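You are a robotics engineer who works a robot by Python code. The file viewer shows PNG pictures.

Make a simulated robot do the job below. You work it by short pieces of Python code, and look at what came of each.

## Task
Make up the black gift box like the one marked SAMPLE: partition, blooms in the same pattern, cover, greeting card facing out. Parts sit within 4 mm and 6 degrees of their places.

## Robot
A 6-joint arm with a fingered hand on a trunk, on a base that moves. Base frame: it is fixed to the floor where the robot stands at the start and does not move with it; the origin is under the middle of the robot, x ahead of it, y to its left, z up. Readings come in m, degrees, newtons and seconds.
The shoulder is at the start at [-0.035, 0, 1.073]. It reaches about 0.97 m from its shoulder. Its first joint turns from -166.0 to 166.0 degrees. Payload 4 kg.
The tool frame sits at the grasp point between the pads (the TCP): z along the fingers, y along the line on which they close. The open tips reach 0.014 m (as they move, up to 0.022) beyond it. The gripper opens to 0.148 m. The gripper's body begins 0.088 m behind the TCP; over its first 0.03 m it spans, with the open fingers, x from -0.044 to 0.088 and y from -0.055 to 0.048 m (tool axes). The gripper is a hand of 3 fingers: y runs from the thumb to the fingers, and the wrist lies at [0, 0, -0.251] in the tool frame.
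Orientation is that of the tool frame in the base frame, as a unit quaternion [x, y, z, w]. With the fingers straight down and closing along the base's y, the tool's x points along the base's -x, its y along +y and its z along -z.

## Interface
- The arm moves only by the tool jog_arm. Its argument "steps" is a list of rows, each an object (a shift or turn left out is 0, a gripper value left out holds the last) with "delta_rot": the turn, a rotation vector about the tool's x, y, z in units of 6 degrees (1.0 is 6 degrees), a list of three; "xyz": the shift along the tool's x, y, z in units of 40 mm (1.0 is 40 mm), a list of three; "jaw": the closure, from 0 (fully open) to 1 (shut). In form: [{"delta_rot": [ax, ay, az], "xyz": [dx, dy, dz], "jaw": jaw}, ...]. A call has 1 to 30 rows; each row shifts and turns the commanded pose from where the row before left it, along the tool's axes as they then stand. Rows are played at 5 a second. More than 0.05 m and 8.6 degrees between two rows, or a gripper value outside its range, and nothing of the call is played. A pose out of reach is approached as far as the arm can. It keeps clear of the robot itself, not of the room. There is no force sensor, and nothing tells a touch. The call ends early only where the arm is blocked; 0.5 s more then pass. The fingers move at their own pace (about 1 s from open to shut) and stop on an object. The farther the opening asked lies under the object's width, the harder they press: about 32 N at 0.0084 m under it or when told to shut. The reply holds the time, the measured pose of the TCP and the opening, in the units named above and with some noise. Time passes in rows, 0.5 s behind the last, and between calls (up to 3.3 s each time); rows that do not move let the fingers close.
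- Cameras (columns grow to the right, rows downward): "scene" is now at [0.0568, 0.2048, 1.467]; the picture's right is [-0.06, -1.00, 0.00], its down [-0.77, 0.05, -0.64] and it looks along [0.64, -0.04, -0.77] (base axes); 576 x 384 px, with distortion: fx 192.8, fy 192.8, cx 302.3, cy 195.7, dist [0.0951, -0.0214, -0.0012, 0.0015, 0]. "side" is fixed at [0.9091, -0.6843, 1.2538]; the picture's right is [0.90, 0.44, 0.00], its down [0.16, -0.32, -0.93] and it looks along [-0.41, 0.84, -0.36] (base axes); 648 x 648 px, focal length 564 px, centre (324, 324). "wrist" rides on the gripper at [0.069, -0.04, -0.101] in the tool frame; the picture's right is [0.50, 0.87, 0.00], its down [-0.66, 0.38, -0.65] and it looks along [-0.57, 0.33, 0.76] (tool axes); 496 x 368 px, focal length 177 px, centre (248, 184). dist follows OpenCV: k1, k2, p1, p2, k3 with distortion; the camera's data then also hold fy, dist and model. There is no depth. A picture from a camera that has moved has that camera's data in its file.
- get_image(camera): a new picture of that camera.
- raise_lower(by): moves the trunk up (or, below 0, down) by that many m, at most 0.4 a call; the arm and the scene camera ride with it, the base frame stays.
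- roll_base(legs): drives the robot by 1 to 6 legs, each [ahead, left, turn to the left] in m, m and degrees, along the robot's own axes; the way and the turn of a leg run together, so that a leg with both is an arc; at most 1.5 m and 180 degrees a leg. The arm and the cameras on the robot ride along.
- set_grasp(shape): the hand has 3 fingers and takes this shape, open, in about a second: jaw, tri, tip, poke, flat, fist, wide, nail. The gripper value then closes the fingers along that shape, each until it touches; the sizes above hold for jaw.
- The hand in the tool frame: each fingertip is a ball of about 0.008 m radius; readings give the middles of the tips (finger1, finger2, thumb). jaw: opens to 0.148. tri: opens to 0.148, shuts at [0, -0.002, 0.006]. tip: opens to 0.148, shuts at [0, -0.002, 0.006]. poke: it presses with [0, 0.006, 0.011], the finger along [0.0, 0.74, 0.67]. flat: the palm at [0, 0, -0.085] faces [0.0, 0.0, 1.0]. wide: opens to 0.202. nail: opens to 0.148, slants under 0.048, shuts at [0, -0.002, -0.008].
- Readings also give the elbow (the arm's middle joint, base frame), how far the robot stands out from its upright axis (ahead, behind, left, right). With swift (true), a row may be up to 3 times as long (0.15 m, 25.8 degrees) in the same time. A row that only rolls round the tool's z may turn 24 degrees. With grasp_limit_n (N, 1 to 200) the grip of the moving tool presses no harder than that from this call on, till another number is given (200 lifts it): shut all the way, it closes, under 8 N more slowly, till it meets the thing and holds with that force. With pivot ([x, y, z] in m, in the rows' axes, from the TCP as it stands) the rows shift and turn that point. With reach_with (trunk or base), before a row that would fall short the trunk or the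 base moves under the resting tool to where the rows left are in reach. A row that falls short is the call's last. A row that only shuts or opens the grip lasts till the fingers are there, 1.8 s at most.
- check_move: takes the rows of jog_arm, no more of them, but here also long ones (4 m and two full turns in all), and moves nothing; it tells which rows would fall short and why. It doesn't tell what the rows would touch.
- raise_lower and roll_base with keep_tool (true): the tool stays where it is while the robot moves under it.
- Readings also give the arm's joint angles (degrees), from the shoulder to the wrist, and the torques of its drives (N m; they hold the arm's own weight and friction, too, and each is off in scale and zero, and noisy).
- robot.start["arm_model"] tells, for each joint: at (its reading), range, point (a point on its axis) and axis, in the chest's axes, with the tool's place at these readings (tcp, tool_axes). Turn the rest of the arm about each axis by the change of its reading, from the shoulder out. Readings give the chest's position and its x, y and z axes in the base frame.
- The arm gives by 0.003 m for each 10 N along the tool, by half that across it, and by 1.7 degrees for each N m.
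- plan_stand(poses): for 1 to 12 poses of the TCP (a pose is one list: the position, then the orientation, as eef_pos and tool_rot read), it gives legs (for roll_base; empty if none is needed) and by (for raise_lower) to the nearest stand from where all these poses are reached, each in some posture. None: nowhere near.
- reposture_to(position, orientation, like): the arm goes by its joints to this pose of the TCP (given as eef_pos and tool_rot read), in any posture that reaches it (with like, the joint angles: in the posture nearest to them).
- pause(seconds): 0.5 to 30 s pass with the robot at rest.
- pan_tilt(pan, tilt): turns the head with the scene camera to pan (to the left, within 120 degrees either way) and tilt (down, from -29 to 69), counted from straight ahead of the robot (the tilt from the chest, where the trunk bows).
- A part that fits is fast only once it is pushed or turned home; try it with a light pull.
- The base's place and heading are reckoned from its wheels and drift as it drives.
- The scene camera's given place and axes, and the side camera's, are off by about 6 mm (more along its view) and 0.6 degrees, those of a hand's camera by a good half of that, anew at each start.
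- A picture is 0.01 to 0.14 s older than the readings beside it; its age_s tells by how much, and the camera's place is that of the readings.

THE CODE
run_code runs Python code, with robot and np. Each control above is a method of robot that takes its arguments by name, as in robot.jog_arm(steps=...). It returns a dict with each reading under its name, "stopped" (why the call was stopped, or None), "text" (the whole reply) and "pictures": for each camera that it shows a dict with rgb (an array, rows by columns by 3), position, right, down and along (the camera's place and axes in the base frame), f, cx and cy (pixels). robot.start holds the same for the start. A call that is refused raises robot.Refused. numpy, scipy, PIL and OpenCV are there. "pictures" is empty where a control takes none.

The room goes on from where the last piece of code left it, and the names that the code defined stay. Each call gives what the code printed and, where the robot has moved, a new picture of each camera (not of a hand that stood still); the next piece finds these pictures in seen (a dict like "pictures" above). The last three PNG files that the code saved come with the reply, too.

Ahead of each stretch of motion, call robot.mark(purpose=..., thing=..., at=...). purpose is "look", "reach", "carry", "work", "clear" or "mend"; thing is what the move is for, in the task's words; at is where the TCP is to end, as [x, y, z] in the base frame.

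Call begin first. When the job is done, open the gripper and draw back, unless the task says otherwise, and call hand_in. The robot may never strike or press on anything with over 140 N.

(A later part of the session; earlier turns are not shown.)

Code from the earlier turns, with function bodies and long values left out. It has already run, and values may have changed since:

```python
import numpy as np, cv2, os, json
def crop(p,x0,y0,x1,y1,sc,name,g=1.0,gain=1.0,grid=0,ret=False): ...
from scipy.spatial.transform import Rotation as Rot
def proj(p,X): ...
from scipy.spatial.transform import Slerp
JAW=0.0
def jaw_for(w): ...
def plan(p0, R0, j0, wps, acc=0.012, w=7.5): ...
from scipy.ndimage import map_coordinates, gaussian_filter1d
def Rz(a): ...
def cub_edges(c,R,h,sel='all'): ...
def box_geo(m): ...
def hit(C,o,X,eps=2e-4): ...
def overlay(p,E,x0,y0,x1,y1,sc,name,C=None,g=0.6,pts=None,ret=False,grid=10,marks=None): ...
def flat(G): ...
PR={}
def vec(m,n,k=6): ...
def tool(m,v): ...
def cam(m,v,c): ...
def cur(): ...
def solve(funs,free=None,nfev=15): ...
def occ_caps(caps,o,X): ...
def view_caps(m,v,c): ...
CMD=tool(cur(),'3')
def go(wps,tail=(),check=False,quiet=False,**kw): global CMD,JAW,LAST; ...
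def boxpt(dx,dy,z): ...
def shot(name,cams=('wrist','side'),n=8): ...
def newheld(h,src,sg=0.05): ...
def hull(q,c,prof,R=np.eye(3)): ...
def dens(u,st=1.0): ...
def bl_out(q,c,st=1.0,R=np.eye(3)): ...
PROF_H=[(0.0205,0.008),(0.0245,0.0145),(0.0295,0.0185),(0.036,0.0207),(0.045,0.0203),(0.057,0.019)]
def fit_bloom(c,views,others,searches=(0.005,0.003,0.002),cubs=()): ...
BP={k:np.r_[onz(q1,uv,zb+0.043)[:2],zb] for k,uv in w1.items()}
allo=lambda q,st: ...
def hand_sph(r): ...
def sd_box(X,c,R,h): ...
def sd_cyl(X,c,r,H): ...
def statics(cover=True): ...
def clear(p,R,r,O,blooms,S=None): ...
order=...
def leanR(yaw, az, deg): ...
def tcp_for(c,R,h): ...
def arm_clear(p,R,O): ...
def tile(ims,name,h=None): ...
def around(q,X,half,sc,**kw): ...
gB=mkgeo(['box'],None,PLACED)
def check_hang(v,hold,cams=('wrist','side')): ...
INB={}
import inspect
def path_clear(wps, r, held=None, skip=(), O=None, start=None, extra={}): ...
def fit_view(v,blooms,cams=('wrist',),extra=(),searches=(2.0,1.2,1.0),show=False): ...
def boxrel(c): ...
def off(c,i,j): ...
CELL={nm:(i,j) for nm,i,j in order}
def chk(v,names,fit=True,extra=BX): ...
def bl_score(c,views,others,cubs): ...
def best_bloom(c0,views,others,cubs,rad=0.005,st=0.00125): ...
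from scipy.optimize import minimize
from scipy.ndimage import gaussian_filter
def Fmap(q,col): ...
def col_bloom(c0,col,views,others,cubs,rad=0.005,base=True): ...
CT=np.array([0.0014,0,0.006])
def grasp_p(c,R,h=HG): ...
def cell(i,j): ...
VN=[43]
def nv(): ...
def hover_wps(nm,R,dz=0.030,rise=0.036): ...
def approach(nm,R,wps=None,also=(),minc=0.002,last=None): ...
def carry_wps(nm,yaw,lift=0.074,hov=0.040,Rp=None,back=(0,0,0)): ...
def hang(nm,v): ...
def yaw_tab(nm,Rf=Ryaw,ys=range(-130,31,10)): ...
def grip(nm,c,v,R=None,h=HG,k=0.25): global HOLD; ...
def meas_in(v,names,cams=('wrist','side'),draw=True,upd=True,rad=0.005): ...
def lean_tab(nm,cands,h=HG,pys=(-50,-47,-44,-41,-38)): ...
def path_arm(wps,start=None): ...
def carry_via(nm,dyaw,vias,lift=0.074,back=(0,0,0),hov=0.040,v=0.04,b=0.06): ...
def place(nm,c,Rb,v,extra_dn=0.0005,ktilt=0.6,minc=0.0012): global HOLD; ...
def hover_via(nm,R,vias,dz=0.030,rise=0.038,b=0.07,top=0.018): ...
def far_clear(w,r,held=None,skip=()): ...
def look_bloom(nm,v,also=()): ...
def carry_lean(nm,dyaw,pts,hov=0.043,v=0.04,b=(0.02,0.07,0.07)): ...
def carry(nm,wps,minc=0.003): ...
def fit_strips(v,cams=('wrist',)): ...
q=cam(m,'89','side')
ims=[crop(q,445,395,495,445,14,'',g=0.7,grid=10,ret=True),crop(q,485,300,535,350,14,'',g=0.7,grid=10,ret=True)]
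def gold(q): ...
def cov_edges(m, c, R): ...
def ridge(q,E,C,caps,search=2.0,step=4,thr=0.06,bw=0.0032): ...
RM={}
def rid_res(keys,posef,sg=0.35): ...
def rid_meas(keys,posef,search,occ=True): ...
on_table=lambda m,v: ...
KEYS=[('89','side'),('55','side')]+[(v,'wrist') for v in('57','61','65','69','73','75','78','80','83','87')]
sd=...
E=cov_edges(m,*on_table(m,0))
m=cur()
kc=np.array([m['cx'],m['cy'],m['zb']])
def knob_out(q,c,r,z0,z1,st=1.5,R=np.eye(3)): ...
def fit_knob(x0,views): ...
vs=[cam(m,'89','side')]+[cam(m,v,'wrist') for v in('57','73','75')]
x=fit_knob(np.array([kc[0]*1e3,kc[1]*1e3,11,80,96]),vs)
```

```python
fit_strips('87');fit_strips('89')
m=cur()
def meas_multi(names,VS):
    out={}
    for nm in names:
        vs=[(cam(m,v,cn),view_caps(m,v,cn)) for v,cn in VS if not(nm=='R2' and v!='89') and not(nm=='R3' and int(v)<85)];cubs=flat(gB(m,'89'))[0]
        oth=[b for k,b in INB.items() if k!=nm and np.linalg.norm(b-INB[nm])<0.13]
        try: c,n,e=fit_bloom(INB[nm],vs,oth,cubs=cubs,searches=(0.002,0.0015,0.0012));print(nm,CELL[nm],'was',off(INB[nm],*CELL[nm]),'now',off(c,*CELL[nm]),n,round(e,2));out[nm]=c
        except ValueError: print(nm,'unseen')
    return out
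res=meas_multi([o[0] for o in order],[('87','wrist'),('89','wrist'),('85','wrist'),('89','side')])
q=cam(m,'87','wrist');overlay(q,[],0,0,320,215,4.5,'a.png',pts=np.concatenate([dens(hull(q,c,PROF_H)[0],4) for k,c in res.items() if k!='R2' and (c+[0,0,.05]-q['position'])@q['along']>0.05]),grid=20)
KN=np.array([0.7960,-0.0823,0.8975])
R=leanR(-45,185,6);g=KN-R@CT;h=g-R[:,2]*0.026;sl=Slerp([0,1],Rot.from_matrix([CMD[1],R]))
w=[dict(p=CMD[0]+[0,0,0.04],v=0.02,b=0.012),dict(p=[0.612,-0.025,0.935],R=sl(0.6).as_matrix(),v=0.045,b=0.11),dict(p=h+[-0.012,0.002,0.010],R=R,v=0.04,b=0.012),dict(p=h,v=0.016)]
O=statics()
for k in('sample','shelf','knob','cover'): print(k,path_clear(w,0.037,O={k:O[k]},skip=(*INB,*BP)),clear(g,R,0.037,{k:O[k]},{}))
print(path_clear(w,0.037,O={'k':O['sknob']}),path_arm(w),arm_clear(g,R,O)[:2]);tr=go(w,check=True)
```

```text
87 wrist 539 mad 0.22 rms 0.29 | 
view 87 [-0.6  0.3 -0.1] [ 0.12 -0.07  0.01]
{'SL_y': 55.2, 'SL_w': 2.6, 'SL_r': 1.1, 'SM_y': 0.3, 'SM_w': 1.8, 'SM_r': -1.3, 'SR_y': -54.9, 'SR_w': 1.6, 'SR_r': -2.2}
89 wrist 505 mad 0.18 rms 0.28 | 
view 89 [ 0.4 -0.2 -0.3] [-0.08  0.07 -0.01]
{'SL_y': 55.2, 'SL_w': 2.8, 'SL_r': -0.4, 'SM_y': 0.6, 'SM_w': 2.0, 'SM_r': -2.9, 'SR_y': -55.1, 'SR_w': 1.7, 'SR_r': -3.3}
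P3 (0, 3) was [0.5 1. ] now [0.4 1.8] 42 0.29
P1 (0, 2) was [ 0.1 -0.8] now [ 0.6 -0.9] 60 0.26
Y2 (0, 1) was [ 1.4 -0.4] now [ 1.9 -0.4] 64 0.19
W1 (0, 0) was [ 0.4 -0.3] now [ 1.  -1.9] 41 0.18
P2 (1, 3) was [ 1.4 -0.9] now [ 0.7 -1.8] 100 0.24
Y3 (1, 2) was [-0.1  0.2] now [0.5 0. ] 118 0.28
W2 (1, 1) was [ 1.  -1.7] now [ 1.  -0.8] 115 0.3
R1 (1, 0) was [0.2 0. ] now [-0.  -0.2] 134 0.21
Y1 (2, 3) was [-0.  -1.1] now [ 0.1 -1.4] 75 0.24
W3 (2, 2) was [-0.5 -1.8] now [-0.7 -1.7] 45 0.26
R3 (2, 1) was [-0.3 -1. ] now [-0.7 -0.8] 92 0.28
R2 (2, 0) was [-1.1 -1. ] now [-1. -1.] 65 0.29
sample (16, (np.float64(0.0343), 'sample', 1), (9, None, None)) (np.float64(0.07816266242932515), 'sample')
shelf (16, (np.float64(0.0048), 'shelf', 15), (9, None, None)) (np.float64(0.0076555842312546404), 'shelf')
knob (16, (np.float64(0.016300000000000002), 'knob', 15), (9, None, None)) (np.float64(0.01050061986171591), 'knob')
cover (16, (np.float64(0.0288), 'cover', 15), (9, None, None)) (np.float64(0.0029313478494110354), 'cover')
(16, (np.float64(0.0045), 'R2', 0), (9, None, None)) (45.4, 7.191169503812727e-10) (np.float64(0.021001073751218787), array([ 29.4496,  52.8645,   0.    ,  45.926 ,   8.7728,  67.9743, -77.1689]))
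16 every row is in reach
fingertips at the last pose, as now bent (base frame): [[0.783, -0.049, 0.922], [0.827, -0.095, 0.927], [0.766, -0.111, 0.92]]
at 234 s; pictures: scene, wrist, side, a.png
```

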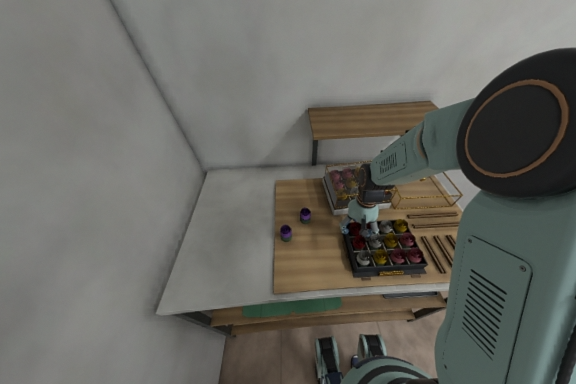

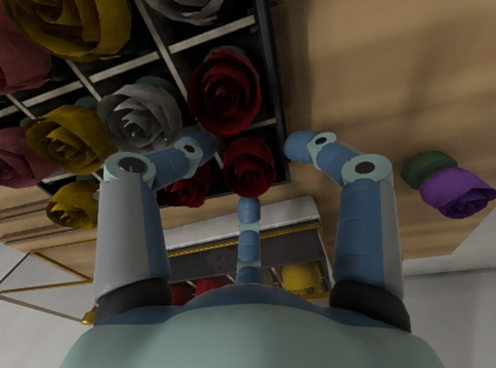

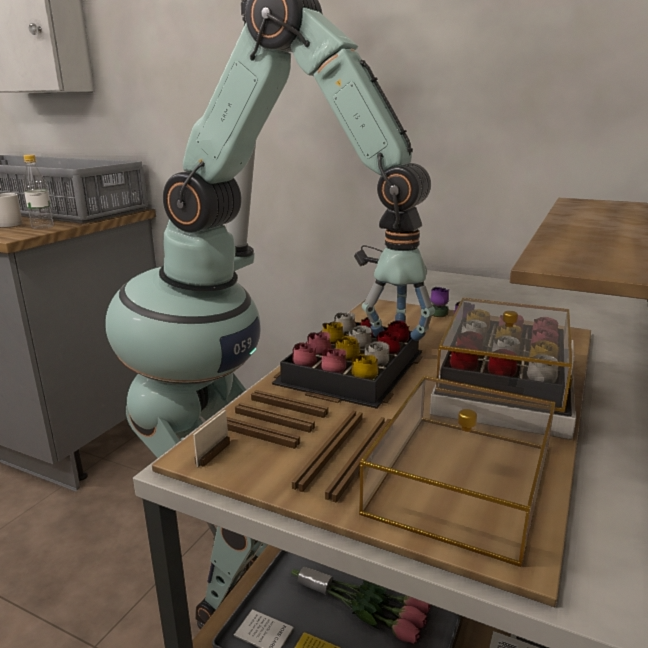

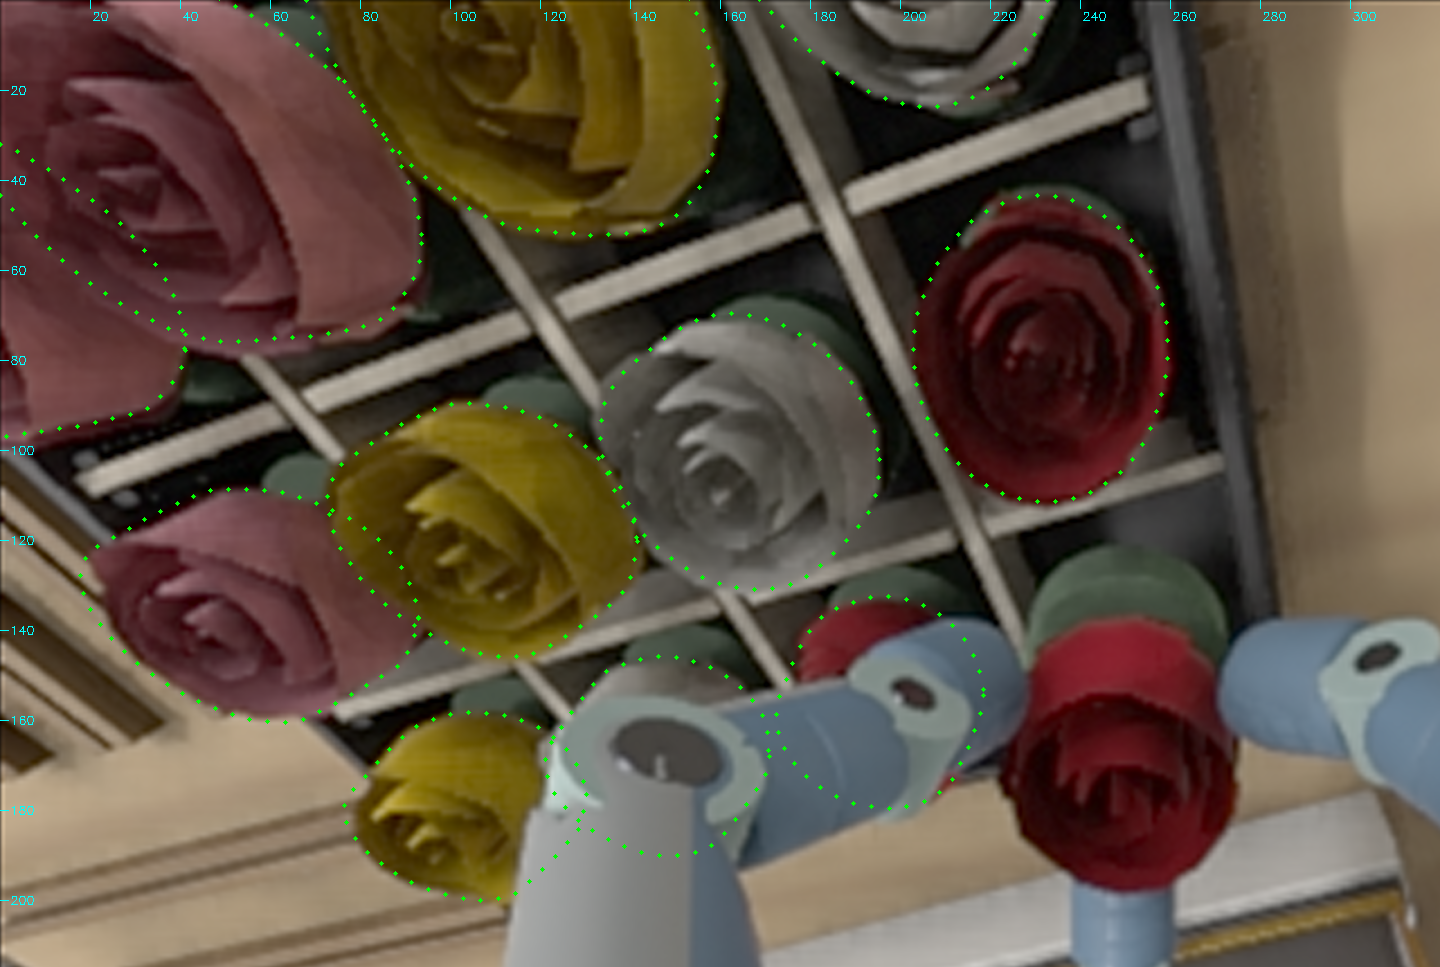

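```python
INB.update({k:(INB[k]+c)/2 for k,c in res.items()})
R=leanR(-30,180,7.5);g=KN-R@CT;h=g-R[:,2]*0.021;sl=Slerp([0,1],Rot.from_matrix([CMD[1],R]))
w=[dict(p=CMD[0]+[0,0,0.04],v=0.02,b=0.012),dict(p=[0.612,-0.03,0.932],R=sl(0.7).as_matrix(),v=0.045,b=0.11),dict(p=h+[-0.016,0.003,0.009],R=R,v=0.04,b=0.012),dict(p=h,v=0.014)]
rr={k:path_clear(w,0.037,O={k:O[k]},skip=(*INB,*BP))[1] for k in('sample','shelf','knob','cover')};print(rr,{k:clear(g,R,0.037,{k:O[k]},{})[0] for k in rr},path_arm(w))
if min(x[0] for x in rr.values())>0.008:
    robot.mark(purpose='reach',thing='cover',at=g.tolist())
    go(w);v=nv();shot(v)
    m=cur();vs=[cam(m,v,'wrist'),cam(m,v,'side')]
    E=cov_edges(m,*on_table(m,0));overlay(vs[0],E,0,0,496,300,3,'b.png',grid=20)
    tile([around(q,kc+[0,0,0.085],30,12,pts=knob_out(q,np.r_[KN[:2],m['zb']],0.010,0.079,0.0954)) for q in vs],'a.png')
```

```text
{'sample': (np.float64(0.0343), 'sample', 1), 'shelf': (np.float64(0.0099), 'shelf', 15), 'knob': (np.float64(0.0127), 'knob', 15), 'cover': (np.float64(0.024399999999999998), 'cover', 15)} {'sample': np.float64(0.08142987971589206), 'shelf': np.float64(0.01281773926075589), 'knob': np.float64(0.009929918556268996), 'cover': np.float64(0.003543520041579616)} (43.1, 4.386027393733223e-10)
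16 rows t 237.0 tcp [ 0.7924 -0.0836  0.9246] err [-1.3 -0.6  0.2] rerr [ 0.19 -0.1  -0.14] jaw 0.608 w 0.0573 [[0.0315, 0.0191, 0.0054], [-0.0322, 0.0181, 0.0067], [0.0, -0.0378, 0.0058]] q [29.9, 49.3, 0.0, 49.7, 9.6, 66.3, -92.9] tq [2.41, -24.93, 0.22, -6.77, 0.17, -0.12, -0.09]
at 237 s; pictures: scene, wrist, side, b.png, a.png
```

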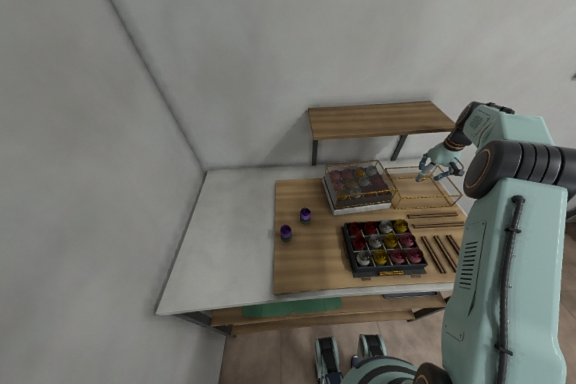

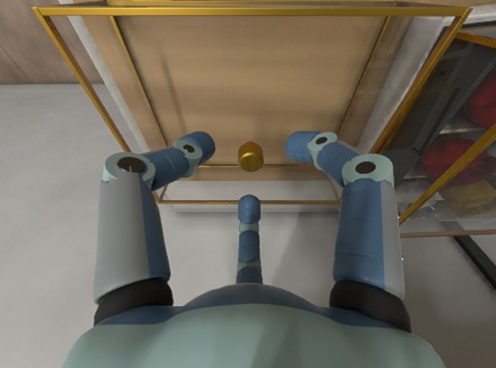

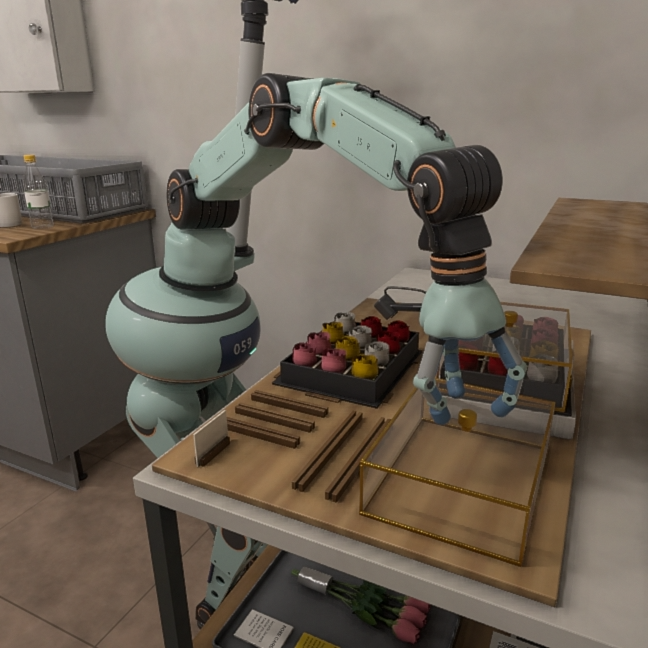

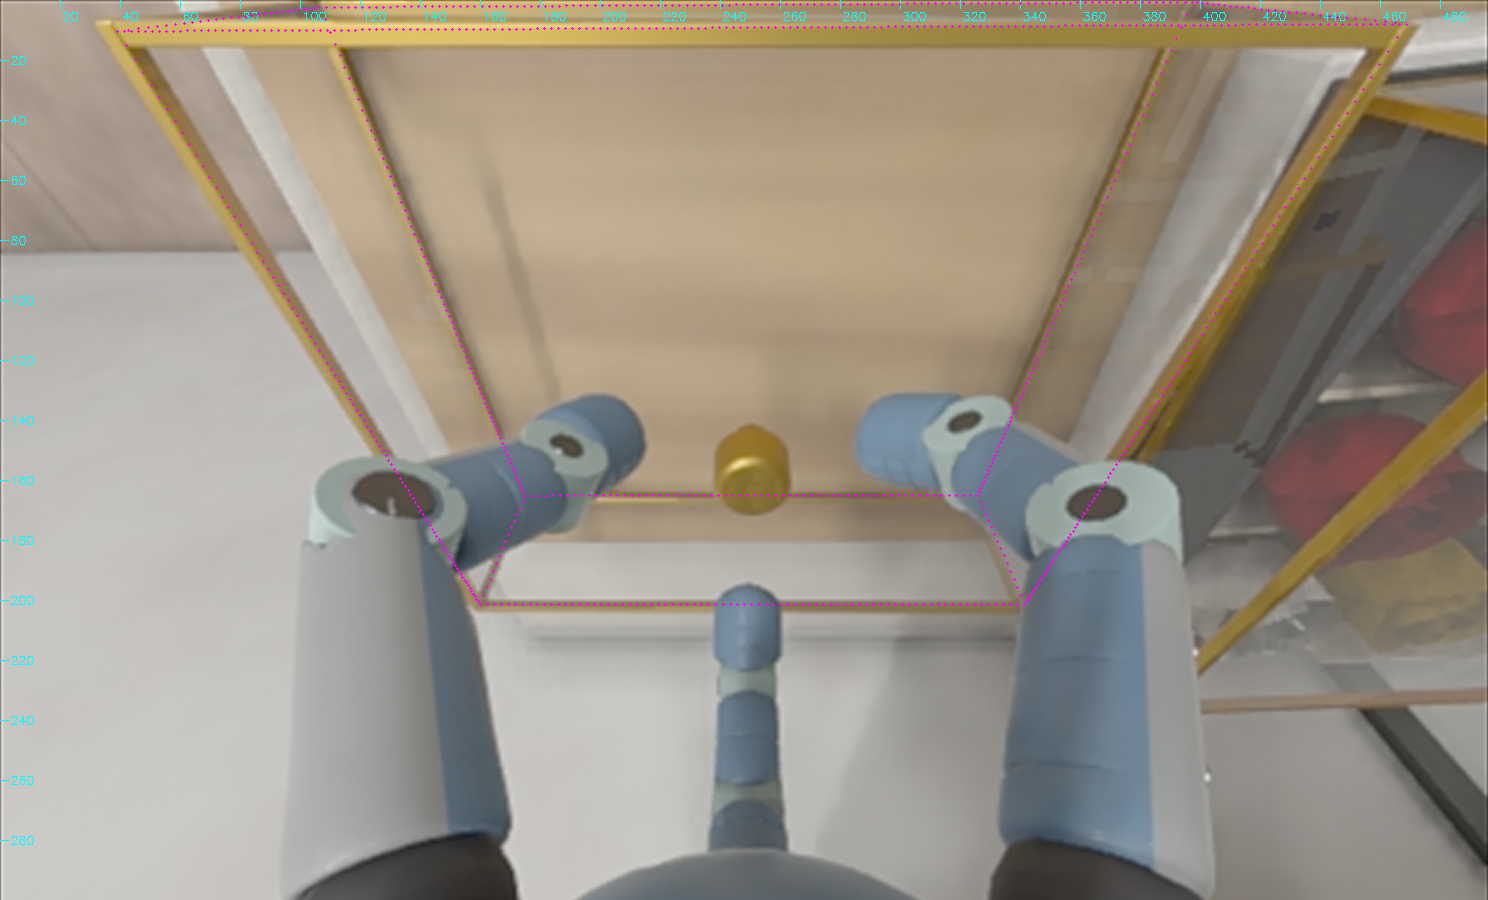

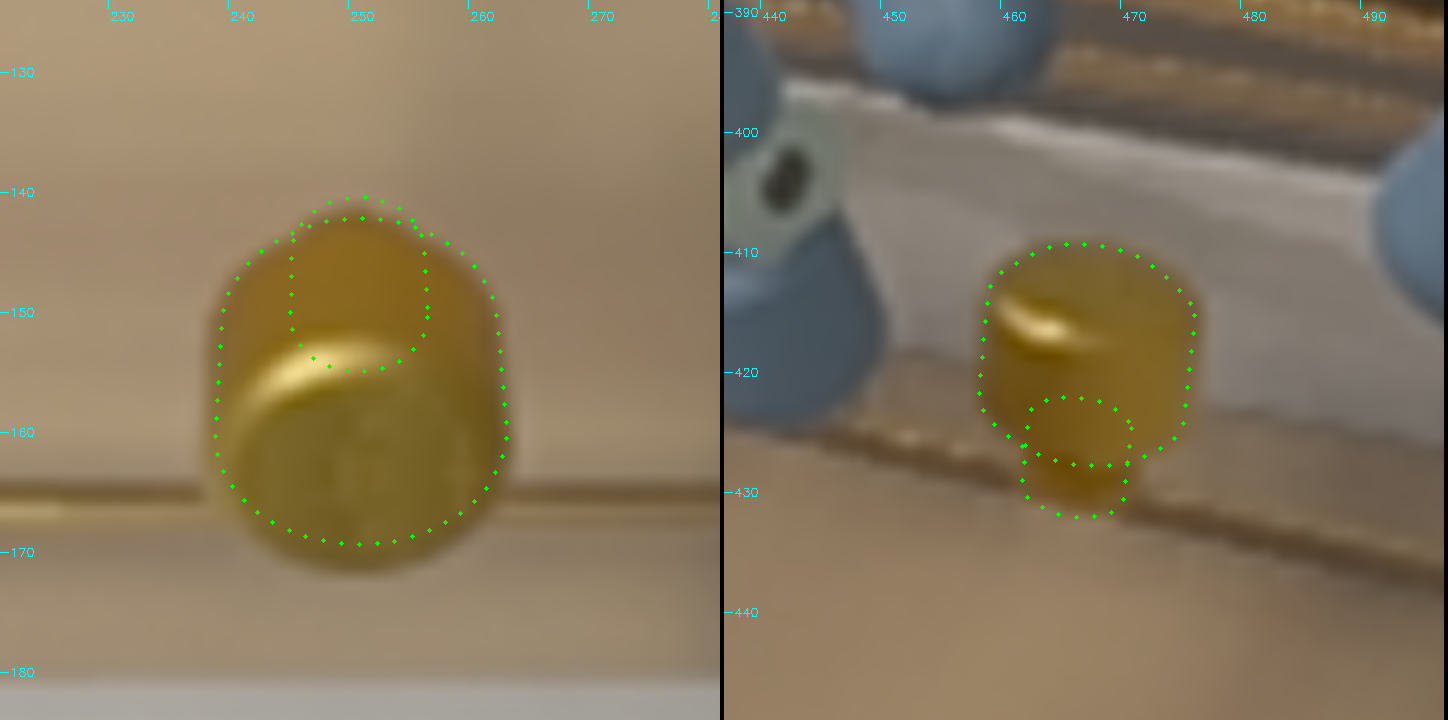

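```python
v90=str(VN[0]);print(v90)
def ridge(q,E,C,caps,search=2.0,step=4,thr=0.05):
    G=gold(q);H,W=G.shape;o=q['position'];out=[];S=[]
    for a,b in E:
        t=np.linspace(0,1,300);X=a+t[:,None]*(b-a);ok=(X-o)@q['along']>0.03
        if ok.sum()<3: S.append(None);continue
        X=X[ok];t=t[ok];u=proj(q,X);vis=(u[:,0]>8)&(u[:,0]<W-8)&(u[:,1]>9)&(u[:,1]<(H-8 if q['f']>180 else 280))&~occ_caps(caps,o,X)
        if C: vis&=~hit(C,o,X)
        S.append((t,X,u,vis))
    for i,s in enumerate(S):
        if s is None or not s[3].any(): continue
        bw=0.0048 if i in(1,3,5,7) else 0.003
        t,X,u,vis=s;sl=np.r_[0,np.cumsum(np.linalg.norm(np.diff(u,axis=0),axis=1))];oth=np.concatenate([x[2] for j,x in enumerate(S) if j!=i and x is not None])
        for s_ in np.arange(4,sl[-1]-4,step):
            k0,k,k1=np.searchsorted(sl,[s_-2.5,s_,s_+2.5]);k1=min(k1,len(t)-1)
            if k1==k0 or not vis[k0:k1+1].all(): continue
            tg=u[k1]-u[k0];tg/=np.linalg.norm(tg);n=np.array([-tg[1],tg[0]]);hw=0.5*bw*q['f']/((X[k]-o)@q['along'])+1.7
            if np.linalg.norm(oth-u[k],axis=1).min()<2*hw: continue
            ss=np.arange(-search-hw-1,search+hw+1.01,0.125);g=u[k]+ss[:,None,None]*n+np.linspace(-2,2,5)[None,:,None]*tg-0.5
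            pr=map_coordinates(G,[g[...,1],g[...,0]],order=1,mode='nearest').mean(1);kk=int(round(hw/0.125));ps=gaussian_filter1d(pr,max(3,kk*0.35),mode='nearest')
            J=np.where(abs(ss)<=search)[0];sc=ps[J]-np.maximum(pr[J-kk],pr[J+kk]);j=J[np.argmax(sc)]
            if sc.max()<thr or j in(J[0],J[-1]): continue
            lo,hi=pr[j-kk],pr[j+kk];pk=ps[j];seg=pr[j-kk:j+kk+1]
            a=np.clip((seg[:kk]-lo)/(pk-lo),0,1).sum()*0.125;b=np.clip((seg[kk+1:]-hi)/(pk-hi),0,1).sum()*0.125
            out.append((i,t[k],*(u[k]+(ss[j]+(b-a)/2)*n),*n,min(1,sc.max()/0.25),a+b))
    return np.array(out).reshape(-1,8)
def rid_meas(keys,posef,search,occ=True):
    m=cur()
    for v,cn in keys:
        C=box_geo(m)[0] if occ else [];caps=view_caps(m,v,cn)+[(b+[0,0,0.03],b+[0,0,0.04],0.023) for b in INB.values()]
        c,R=posef(m,v);caps+=[(c+R[:,2]*0.078,c+R[:,2]*0.09,0.014)]
        if cn=='wrist': caps=[(a,b,min(r,0.0135)) if r<0.025 and i<len(caps)-13 else (a,b,r) for i,(a,b,r) in enumerate(caps)]
        RM[(v,cn)]=ridge(cam(m,v,cn),cov_edges(m,c,R),C,caps,search)
K2=KEYS+[(v90,'wrist'),(v90,'side')]
for s_ in(3,2):
    rid_meas(K2,on_table,s_);sd=solve([rid_res(K2,on_table)],free=lambda k:k in('cx','cy','ca','cl','cw','czb','czt') or k.startswith('v%s_'%v90))
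print({k:(round(float(PR[k][0]),4),round(float(sd[k])*1e3,2)) for k in sd})
m=cur();A=RM[(v90,'wrist')];r=rid_res([(v90,'wrist')],on_table,1)(m)
E=cov_edges(m,*on_table(m,0));q=cam(m,v90,'wrist')
for i in np.unique(A[:,0]).astype(int):
    s=A[:,0]==i;X=np.array(E[i][0])+A[s,1:2]*(E[i][1]-E[i][0]);e=((proj(q,X)-A[s,2:4])*A[s,4:6]).sum(1);print(i,s.sum(),np.round([np.median(e),e.std(),np.median(A[s,7]*((X-q['position'])@q['along'])/q['f'])*1e3],2))
overlay(q,E,0,0,496,230,3,'b.png',grid=20,pts=A[:,2:4]);kc=on_table(m,0)[0]
tile([around(q,kc+[0,0,0.085],30,12,pts=knob_out(q,kc,0.0105,0.079,0.0954)) for q in(q,cam(m,v90,'side'))],'a.png')
```

```text
90
{'cx': (0.7964, 0.3), 'cy': (-0.0819, 0.1), 'ca': (0.0026, 0.9), 'cl': (0.2316, 0.21), 'cw': (0.176, 0.6), 'czb': (0.0015, 0.1), 'czt': (0.0702, 0.07), 'v90_0': (-0.0002, 0.47), 'v90_1': (0.0003, 0.2), 'v90_2': (-0.0004, 0.19), 'v90_3': (0.0004, 1.08), 'v90_4': (0.0004, 1.15), 'v90_5': (0.0004, 1.13)}
0 32 [-0.27  0.34  4.77]
1 36 [-0.04  0.16  4.93]
2 32 [-0.84  0.26  4.61]
3 23 [0.78 0.91 5.05]
6 11 [0.05 0.03 5.24]
7 31 [-0.01  0.12  5.11]
at 237 s; pictures: b.png, a.png
```

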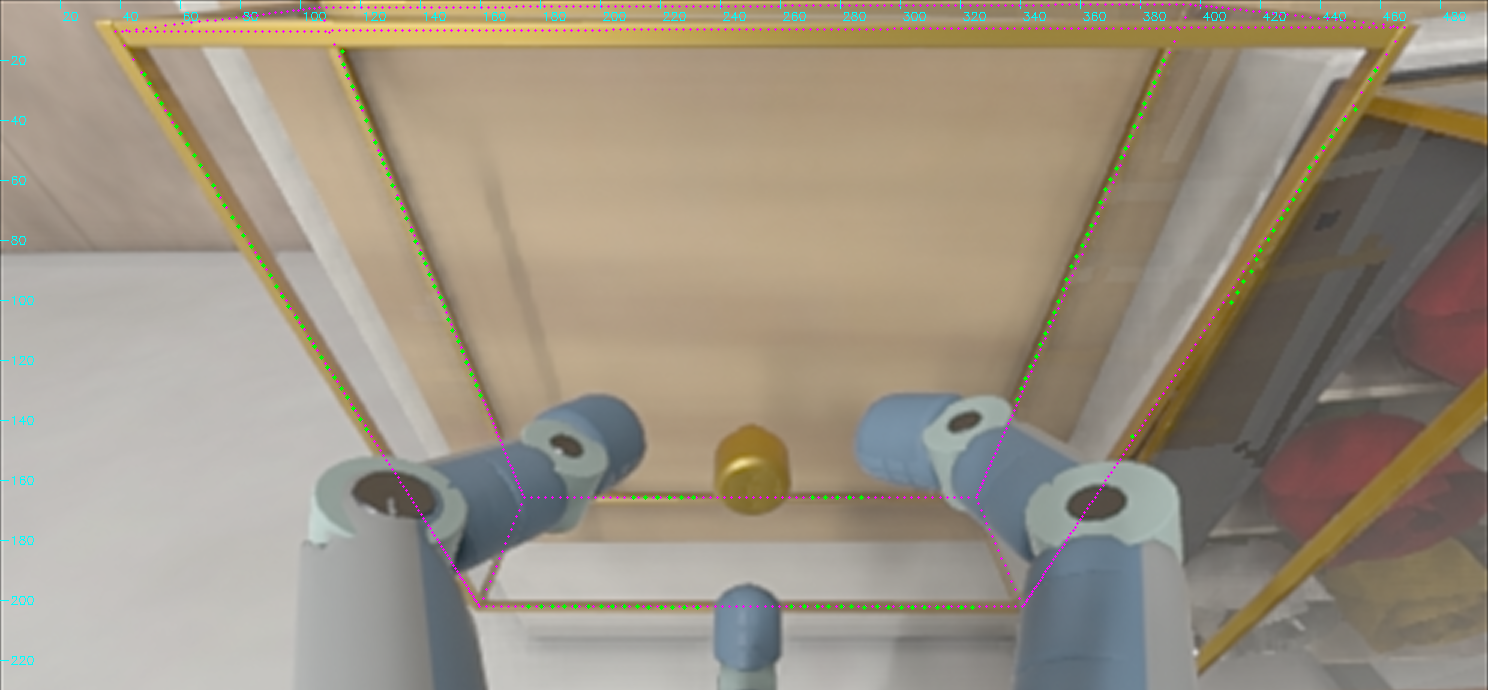

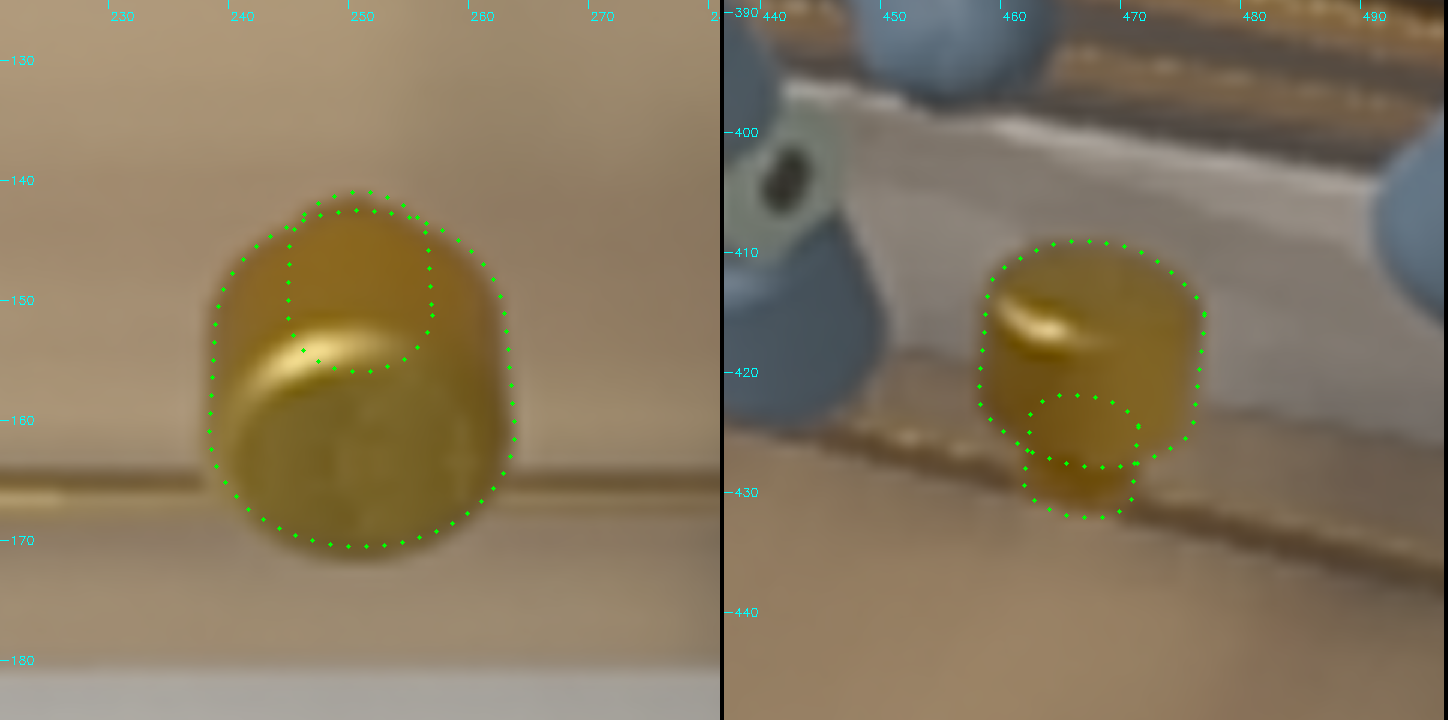

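```python
m=cur();KN=np.array([m['cx']+0.0002,m['cy'],0.8977]);pm_,Rm=tool(m,v90);err=pm_-CMD[0]
p=KN-CMD[1]@CT-0.5*np.r_[err[:2],0]+[0,0,0.0005]
robot.mark(purpose='reach',thing='cover',at=p.tolist())
JK=jaw_for(0.015)
go([dict(p=p,v=0.009)],tail=[JK],grasp_limit_n=14)
v=nv();shot(v)
def cov_held(m,v):
    p,R=tool(m,v);d=vec(m,'hc');Rc=R@Rot.from_rotvec(d[3:]).as_matrix()@RC0;return p+R@d[:3]-Rc[:,2]*0.0874,Rc
m=cur();pm_,Rm=tool(m,v);c0,R0c=on_table(m,0);RC0=Rm.T@R0c
newheld('hc',np.r_[Rm.T@(c0+[0,0,0.0874]-pm_),0,0,0],0.03)
for i in range(3): PR['hc%d'%i][2]=0.002
def fit_cov(v,searches=(4,2.5,1.5),cams=('wrist','side'),occ=True,more=[],extra=()):
    K=[(v,c) for c in cams]
    for s_ in searches:
        rid_meas(K,cov_held,s_,occ);sd=solve([rid_res(K,cov_held)]+more,free=lambda k:k.startswith('hc') or k.startswith('v%s_'%v) or k in extra)
    m=cur();c,R=cov_held(m,v)
    print('in hand',np.round(vec(m,'hc')*[1e3,1e3,1e3,57.3,57.3,57.3],2),'n',[len(RM[k]) for k in K],'mad',[round(float(np.median(abs(rid_res([k],cov_held,1)(m)))),2) for k in K],'dv',np.round(vec(m,'v%s_'%v)*[1e3,1e3,1e3,57.3,57.3,57.3],2))
    print('bottom middle',c,'euler',np.round(Rot.from_matrix(R).as_euler('xyz',degrees=True),2));return c,R
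def show_cov(v,box=False):
    m=cur();E=cov_edges(m,*cov_held(m,v));E2=flat(gB(m,v))[1][:0] if not box else box_geo(m)[1]
    overlay(cam(m,v,'wrist'),E+E2,0,0,496,240,3,'a.png',grid=20,pts=RM[(v,'wrist')][:,2:4])
    q=cam(m,v,'side');u=proj(q,np.array(E).reshape(-1,3));x0,y0=(u.min(0)-15).astype(int);x1,y1=(u.max(0)+[15,40]).astype(int)
    overlay(q,E+E2,x0,y0,x1,y1,min(8,1400/(x1-x0)),'b.png',grid=20,pts=RM[(v,'side')][:,2:4])
c,Rc=fit_cov(v);print(c-c0);show_cov(v)
```

```text
5 rows t 239.5 tcp [ 0.797  -0.084   0.9023] err [-0.7 -1.5 -2. ] rerr [ 0.18 -0.07 -0.17] jaw 0.899 w 0.0204 [[0.0149, 0.0096, 0.0047], [-0.013, 0.0073, 0.0051], [-0.0001, -0.0163, 0.0054]] q [29.6, 51.4, 0.0, 49.2, 9.6, 64.7, -92.8] tq [2.04, -25.77, -0.4, -8.44, 0.12, -0.27, -0.02]
in hand [ 2.11  0.29  4.76 -0.06 -0.15 -0.08] n [191, 131] mad [0.06, 0.06] dv [ 0.17  0.34  0.35  0.03  0.05 -0.04]
bottom middle [ 0.7963 -0.0823  0.8103] euler [-0.   -0.12  0.18]
[-0.     -0.0004  0.0001]
at 240 s; pictures: scene, wrist, side, a.png, b.png
```

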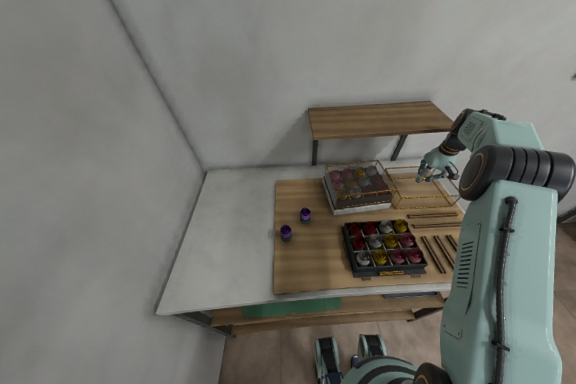

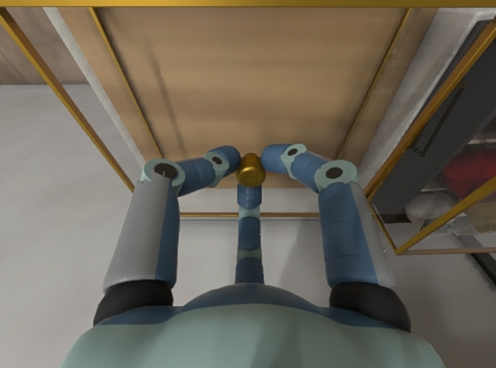

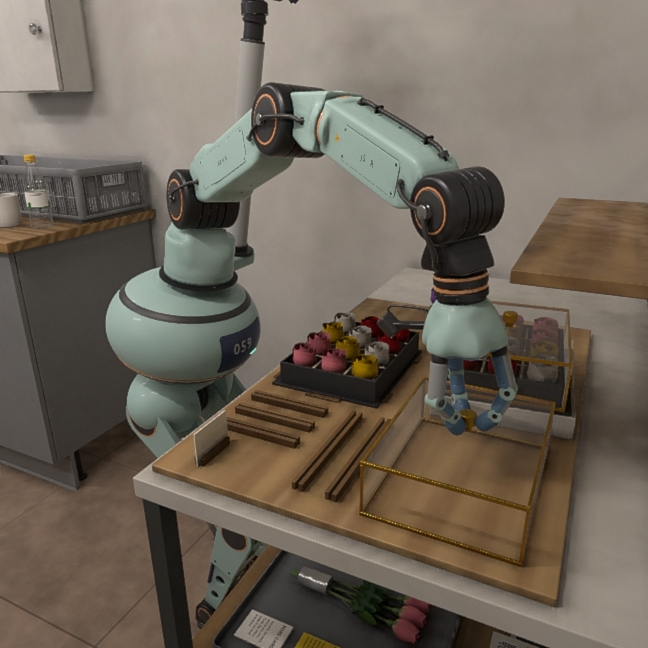

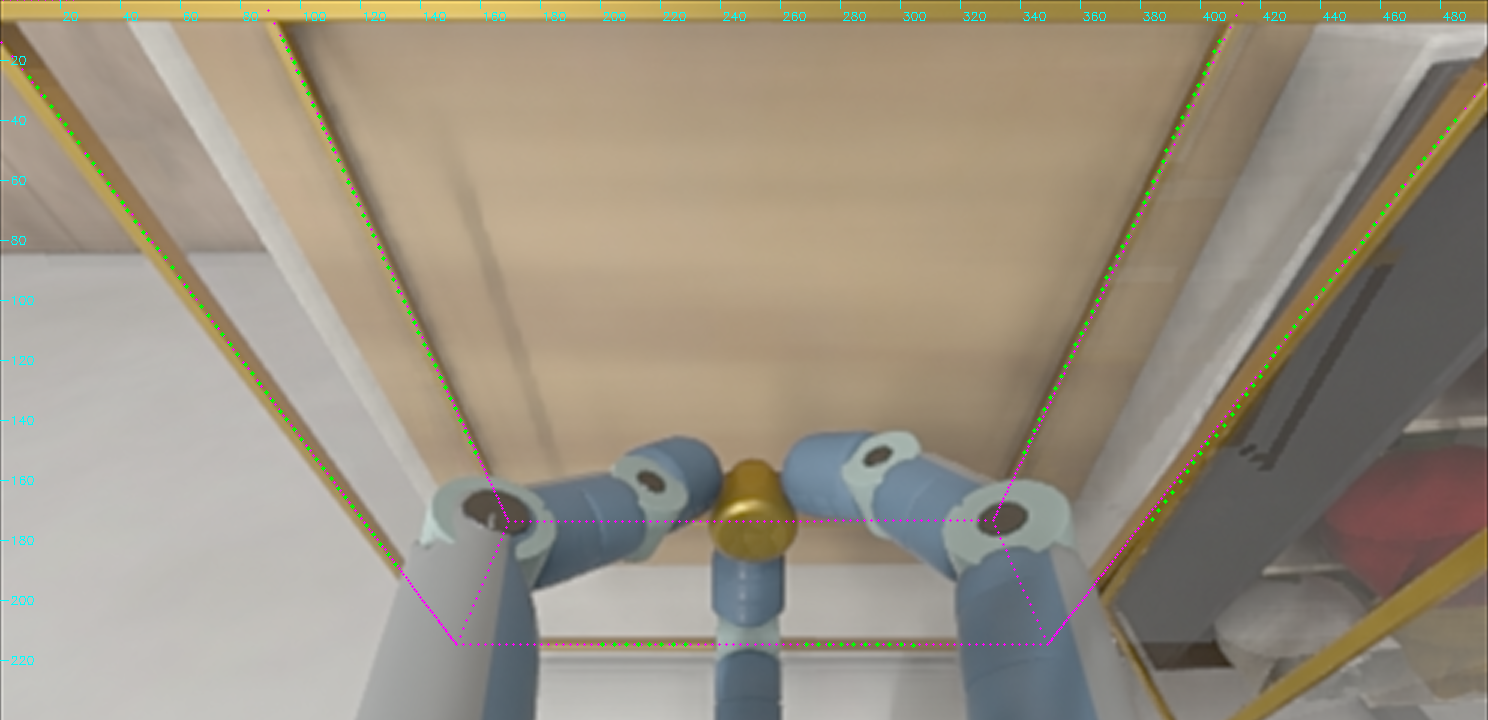

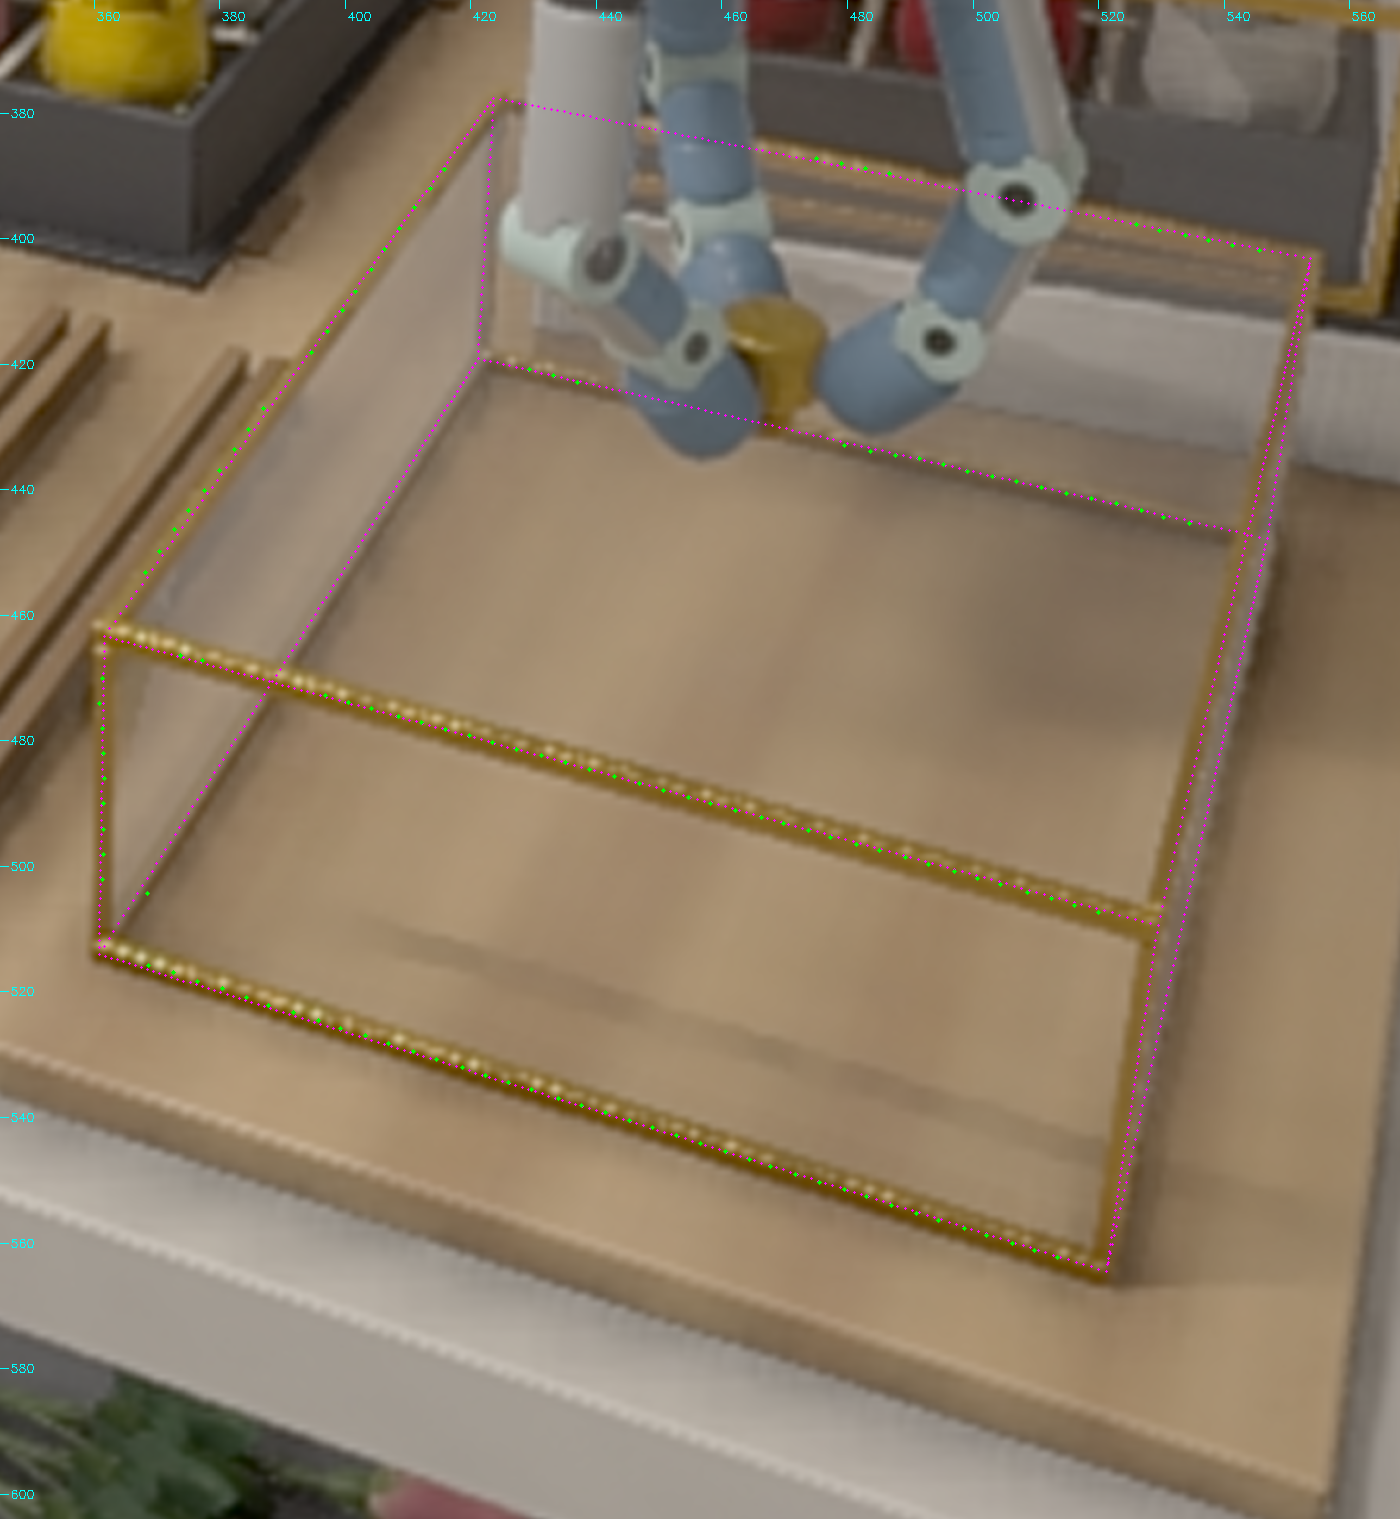

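```python
v91=v;m=cur();pm_,Rm=tool(m,v91);cin=Rm.T@(c-pm_);Rin=Rm.T@Rc
def cov_path(w,O,B):
    tr=[(CMD[0],CMD[1],JAW)]+plan(*CMD,JAW,w);best={}
    for i in range(len(tr)-1):
        for t in np.linspace(0,1,4):
            pp=tr[i][0]+(tr[i+1][0]-tr[i][0])*t;RR=tr[i][1];cc=pp+RR@cin;Rr=RR@Rin
            X=np.concatenate([a+np.linspace(0,1,40)[:,None]*(b-a) for a,b in cub_edges(cc+Rr[:,2]*0.036,Rr,[0.090,0.118,0.036])+cub_edges(cc+Rr[:,2]*0.025,Rr,[0.090,0.118,0.011])])
            d={k:sd_box(X,*o).min() for k,o in O.items()};d['blooms']=min(sd_cyl(X,b,0.0208,0.057).min() for b in B.values())
            for k in d:
                if d[k]<best.get(k,(9,))[0]: best[k]=(round(float(d[k]),4),i)
    return len(tr)-1,best
O=statics(cover=False);O2={k:O[k] for k in('sample','card','wall0','wall3')}
O2['plinth']=(np.array([0.7987,0.1825,0.83]),Rz(np.radians(5.4)),np.array([0.103,0.128,0.02]));O2['racks']=(np.array([0.644,-0.097,0.817]),np.eye(3),np.array([0.034,0.11,0.007]))
Rt=Rz(m['ba'])@Rin.T;tp=boxpt(0,0,0.8155)-Rt@cin   # true tool pose with the cover seated
Rcmd=Rt@Rm.T@CMD[1];zc=tp[2]+0.080
w=[dict(p=CMD[0]+[-0.005,-0.002,0.028],v=0.012,b=0.018),dict(p=[0.735,-0.088,zc-0.004],v=0.028,b=0.03),dict(p=[0.575,-0.08,zc+0.002],R=Rcmd,v=0.035,b=0.11),dict(p=np.r_[tp[:2],zc],v=0.035,b=0.012),dict(p=tp+[0,0,0.070],v=0.012)]
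print(tp,cov_path(w,O2,INB));print(path_clear(w,0.018,O={k:O[k] for k in('shelf','sample')},skip=(*INB,*BP)),path_arm(w));tr=go(w,check=True)
```

```text
[0.5468 0.1526 0.9078] (19, {'sample': (0.0161, 9), 'card': (0.0373, 11), 'wall0': (0.0332, 18), 'wall3': (0.0341, 18), 'plinth': (0.0095, 0), 'racks': (0.0245, 2), 'blooms': (0.0189, 18)})
(19, (np.float64(0.0106), 'shelf', 2), (9, None, None)) (29.1, 1.3160695327050313e-09)
19 every row is in reach
fingertips at the last pose, as now bent (base frame): [[0.537, 0.167, 0.971], [0.561, 0.152, 0.974], [0.538, 0.138, 0.971]]
at 240 s; pictures: scene, wrist, side
```

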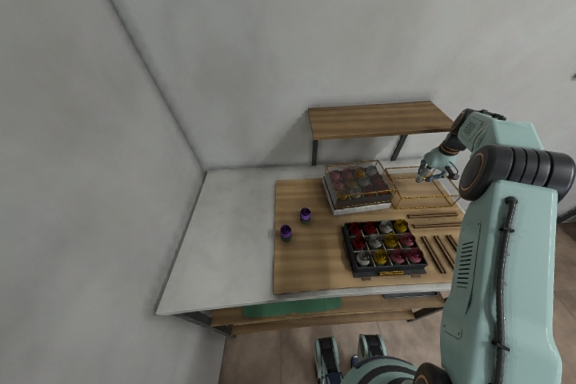

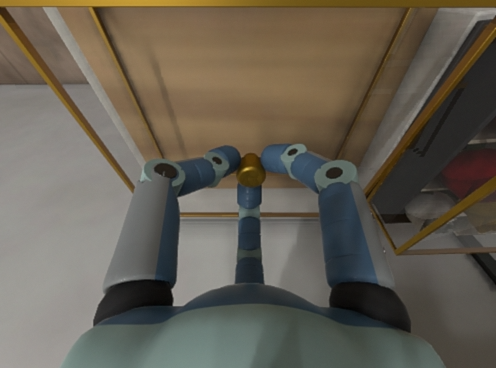

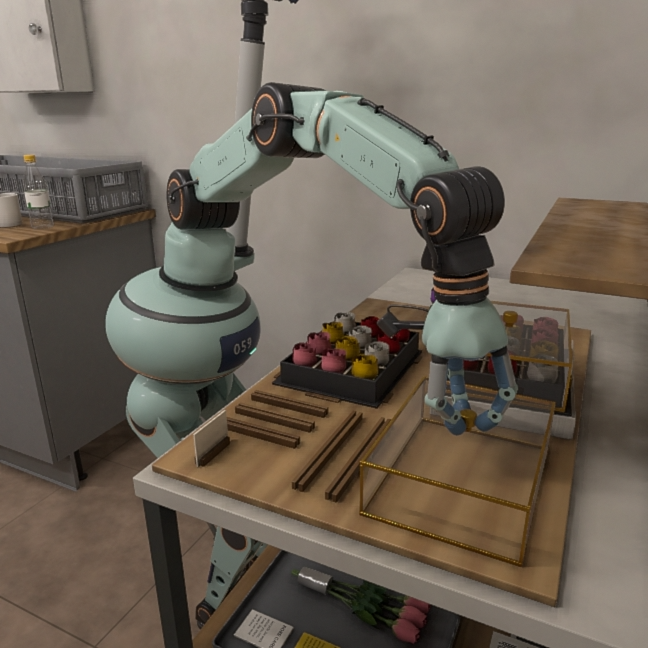

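```python
w=[dict(p=CMD[0]+[-0.006,-0.002,0.028],v=0.012,b=0.018),dict(p=[0.73,-0.09,zc-0.004],v=0.028,b=0.03),dict(p=[0.556,-0.09,zc+0.002],R=Rcmd,v=0.035,b=0.11),dict(p=np.r_[tp[:2],zc],v=0.035,b=0.012),dict(p=tp+[0,0,0.070],v=0.012)]
n,bb=cov_path(w,O2,INB);print(n,bb)
robot.mark(purpose='carry',thing='cover',at=tp.tolist())
go(w);v=nv();shot(v)
c,Rc=fit_cov(v,searches=(6,4,2.5,1.5));print('in box',boxrel(c));show_cov(v,True)
```

```text
19 {'sample': (0.0203, 0), 'card': (0.037, 10), 'wall0': (0.0332, 18), 'wall3': (0.0341, 18), 'plinth': (0.0095, 0), 'racks': (0.0237, 2), 'blooms': (0.0189, 18)}
19 rows t 243.7 tcp [0.5447 0.1525 0.9769] err [-2.1 -0.1 -0.9] rerr [ 0.12 -0.03 -0.2 ] jaw 0.899 w 0.0205 [[0.0149, 0.0096, 0.0047], [-0.0135, 0.0071, 0.0042], [-0.0001, -0.0163, 0.0054]] q [16.3, -2.3, 0.0, 127.2, 7.7, 38.9, -81.8] tq [0.33, -10.77, -0.33, -6.79, 0.17, -0.25, -0.08]
in hand [ 1.3   0.24  4.95 -0.98 -2.49 -0.66] n [162, 100] mad [0.06, 0.08] dv [-0.16  0.25  0.24  0.02  0.03 -0.01]
bottom middle [0.5479 0.1528 0.8848] euler [-0.55 -2.45  0.8 ]
in box [ 0.0022 -0.0011  0.8848]
at 244 s; pictures: scene, wrist, side, a.png, b.png
```

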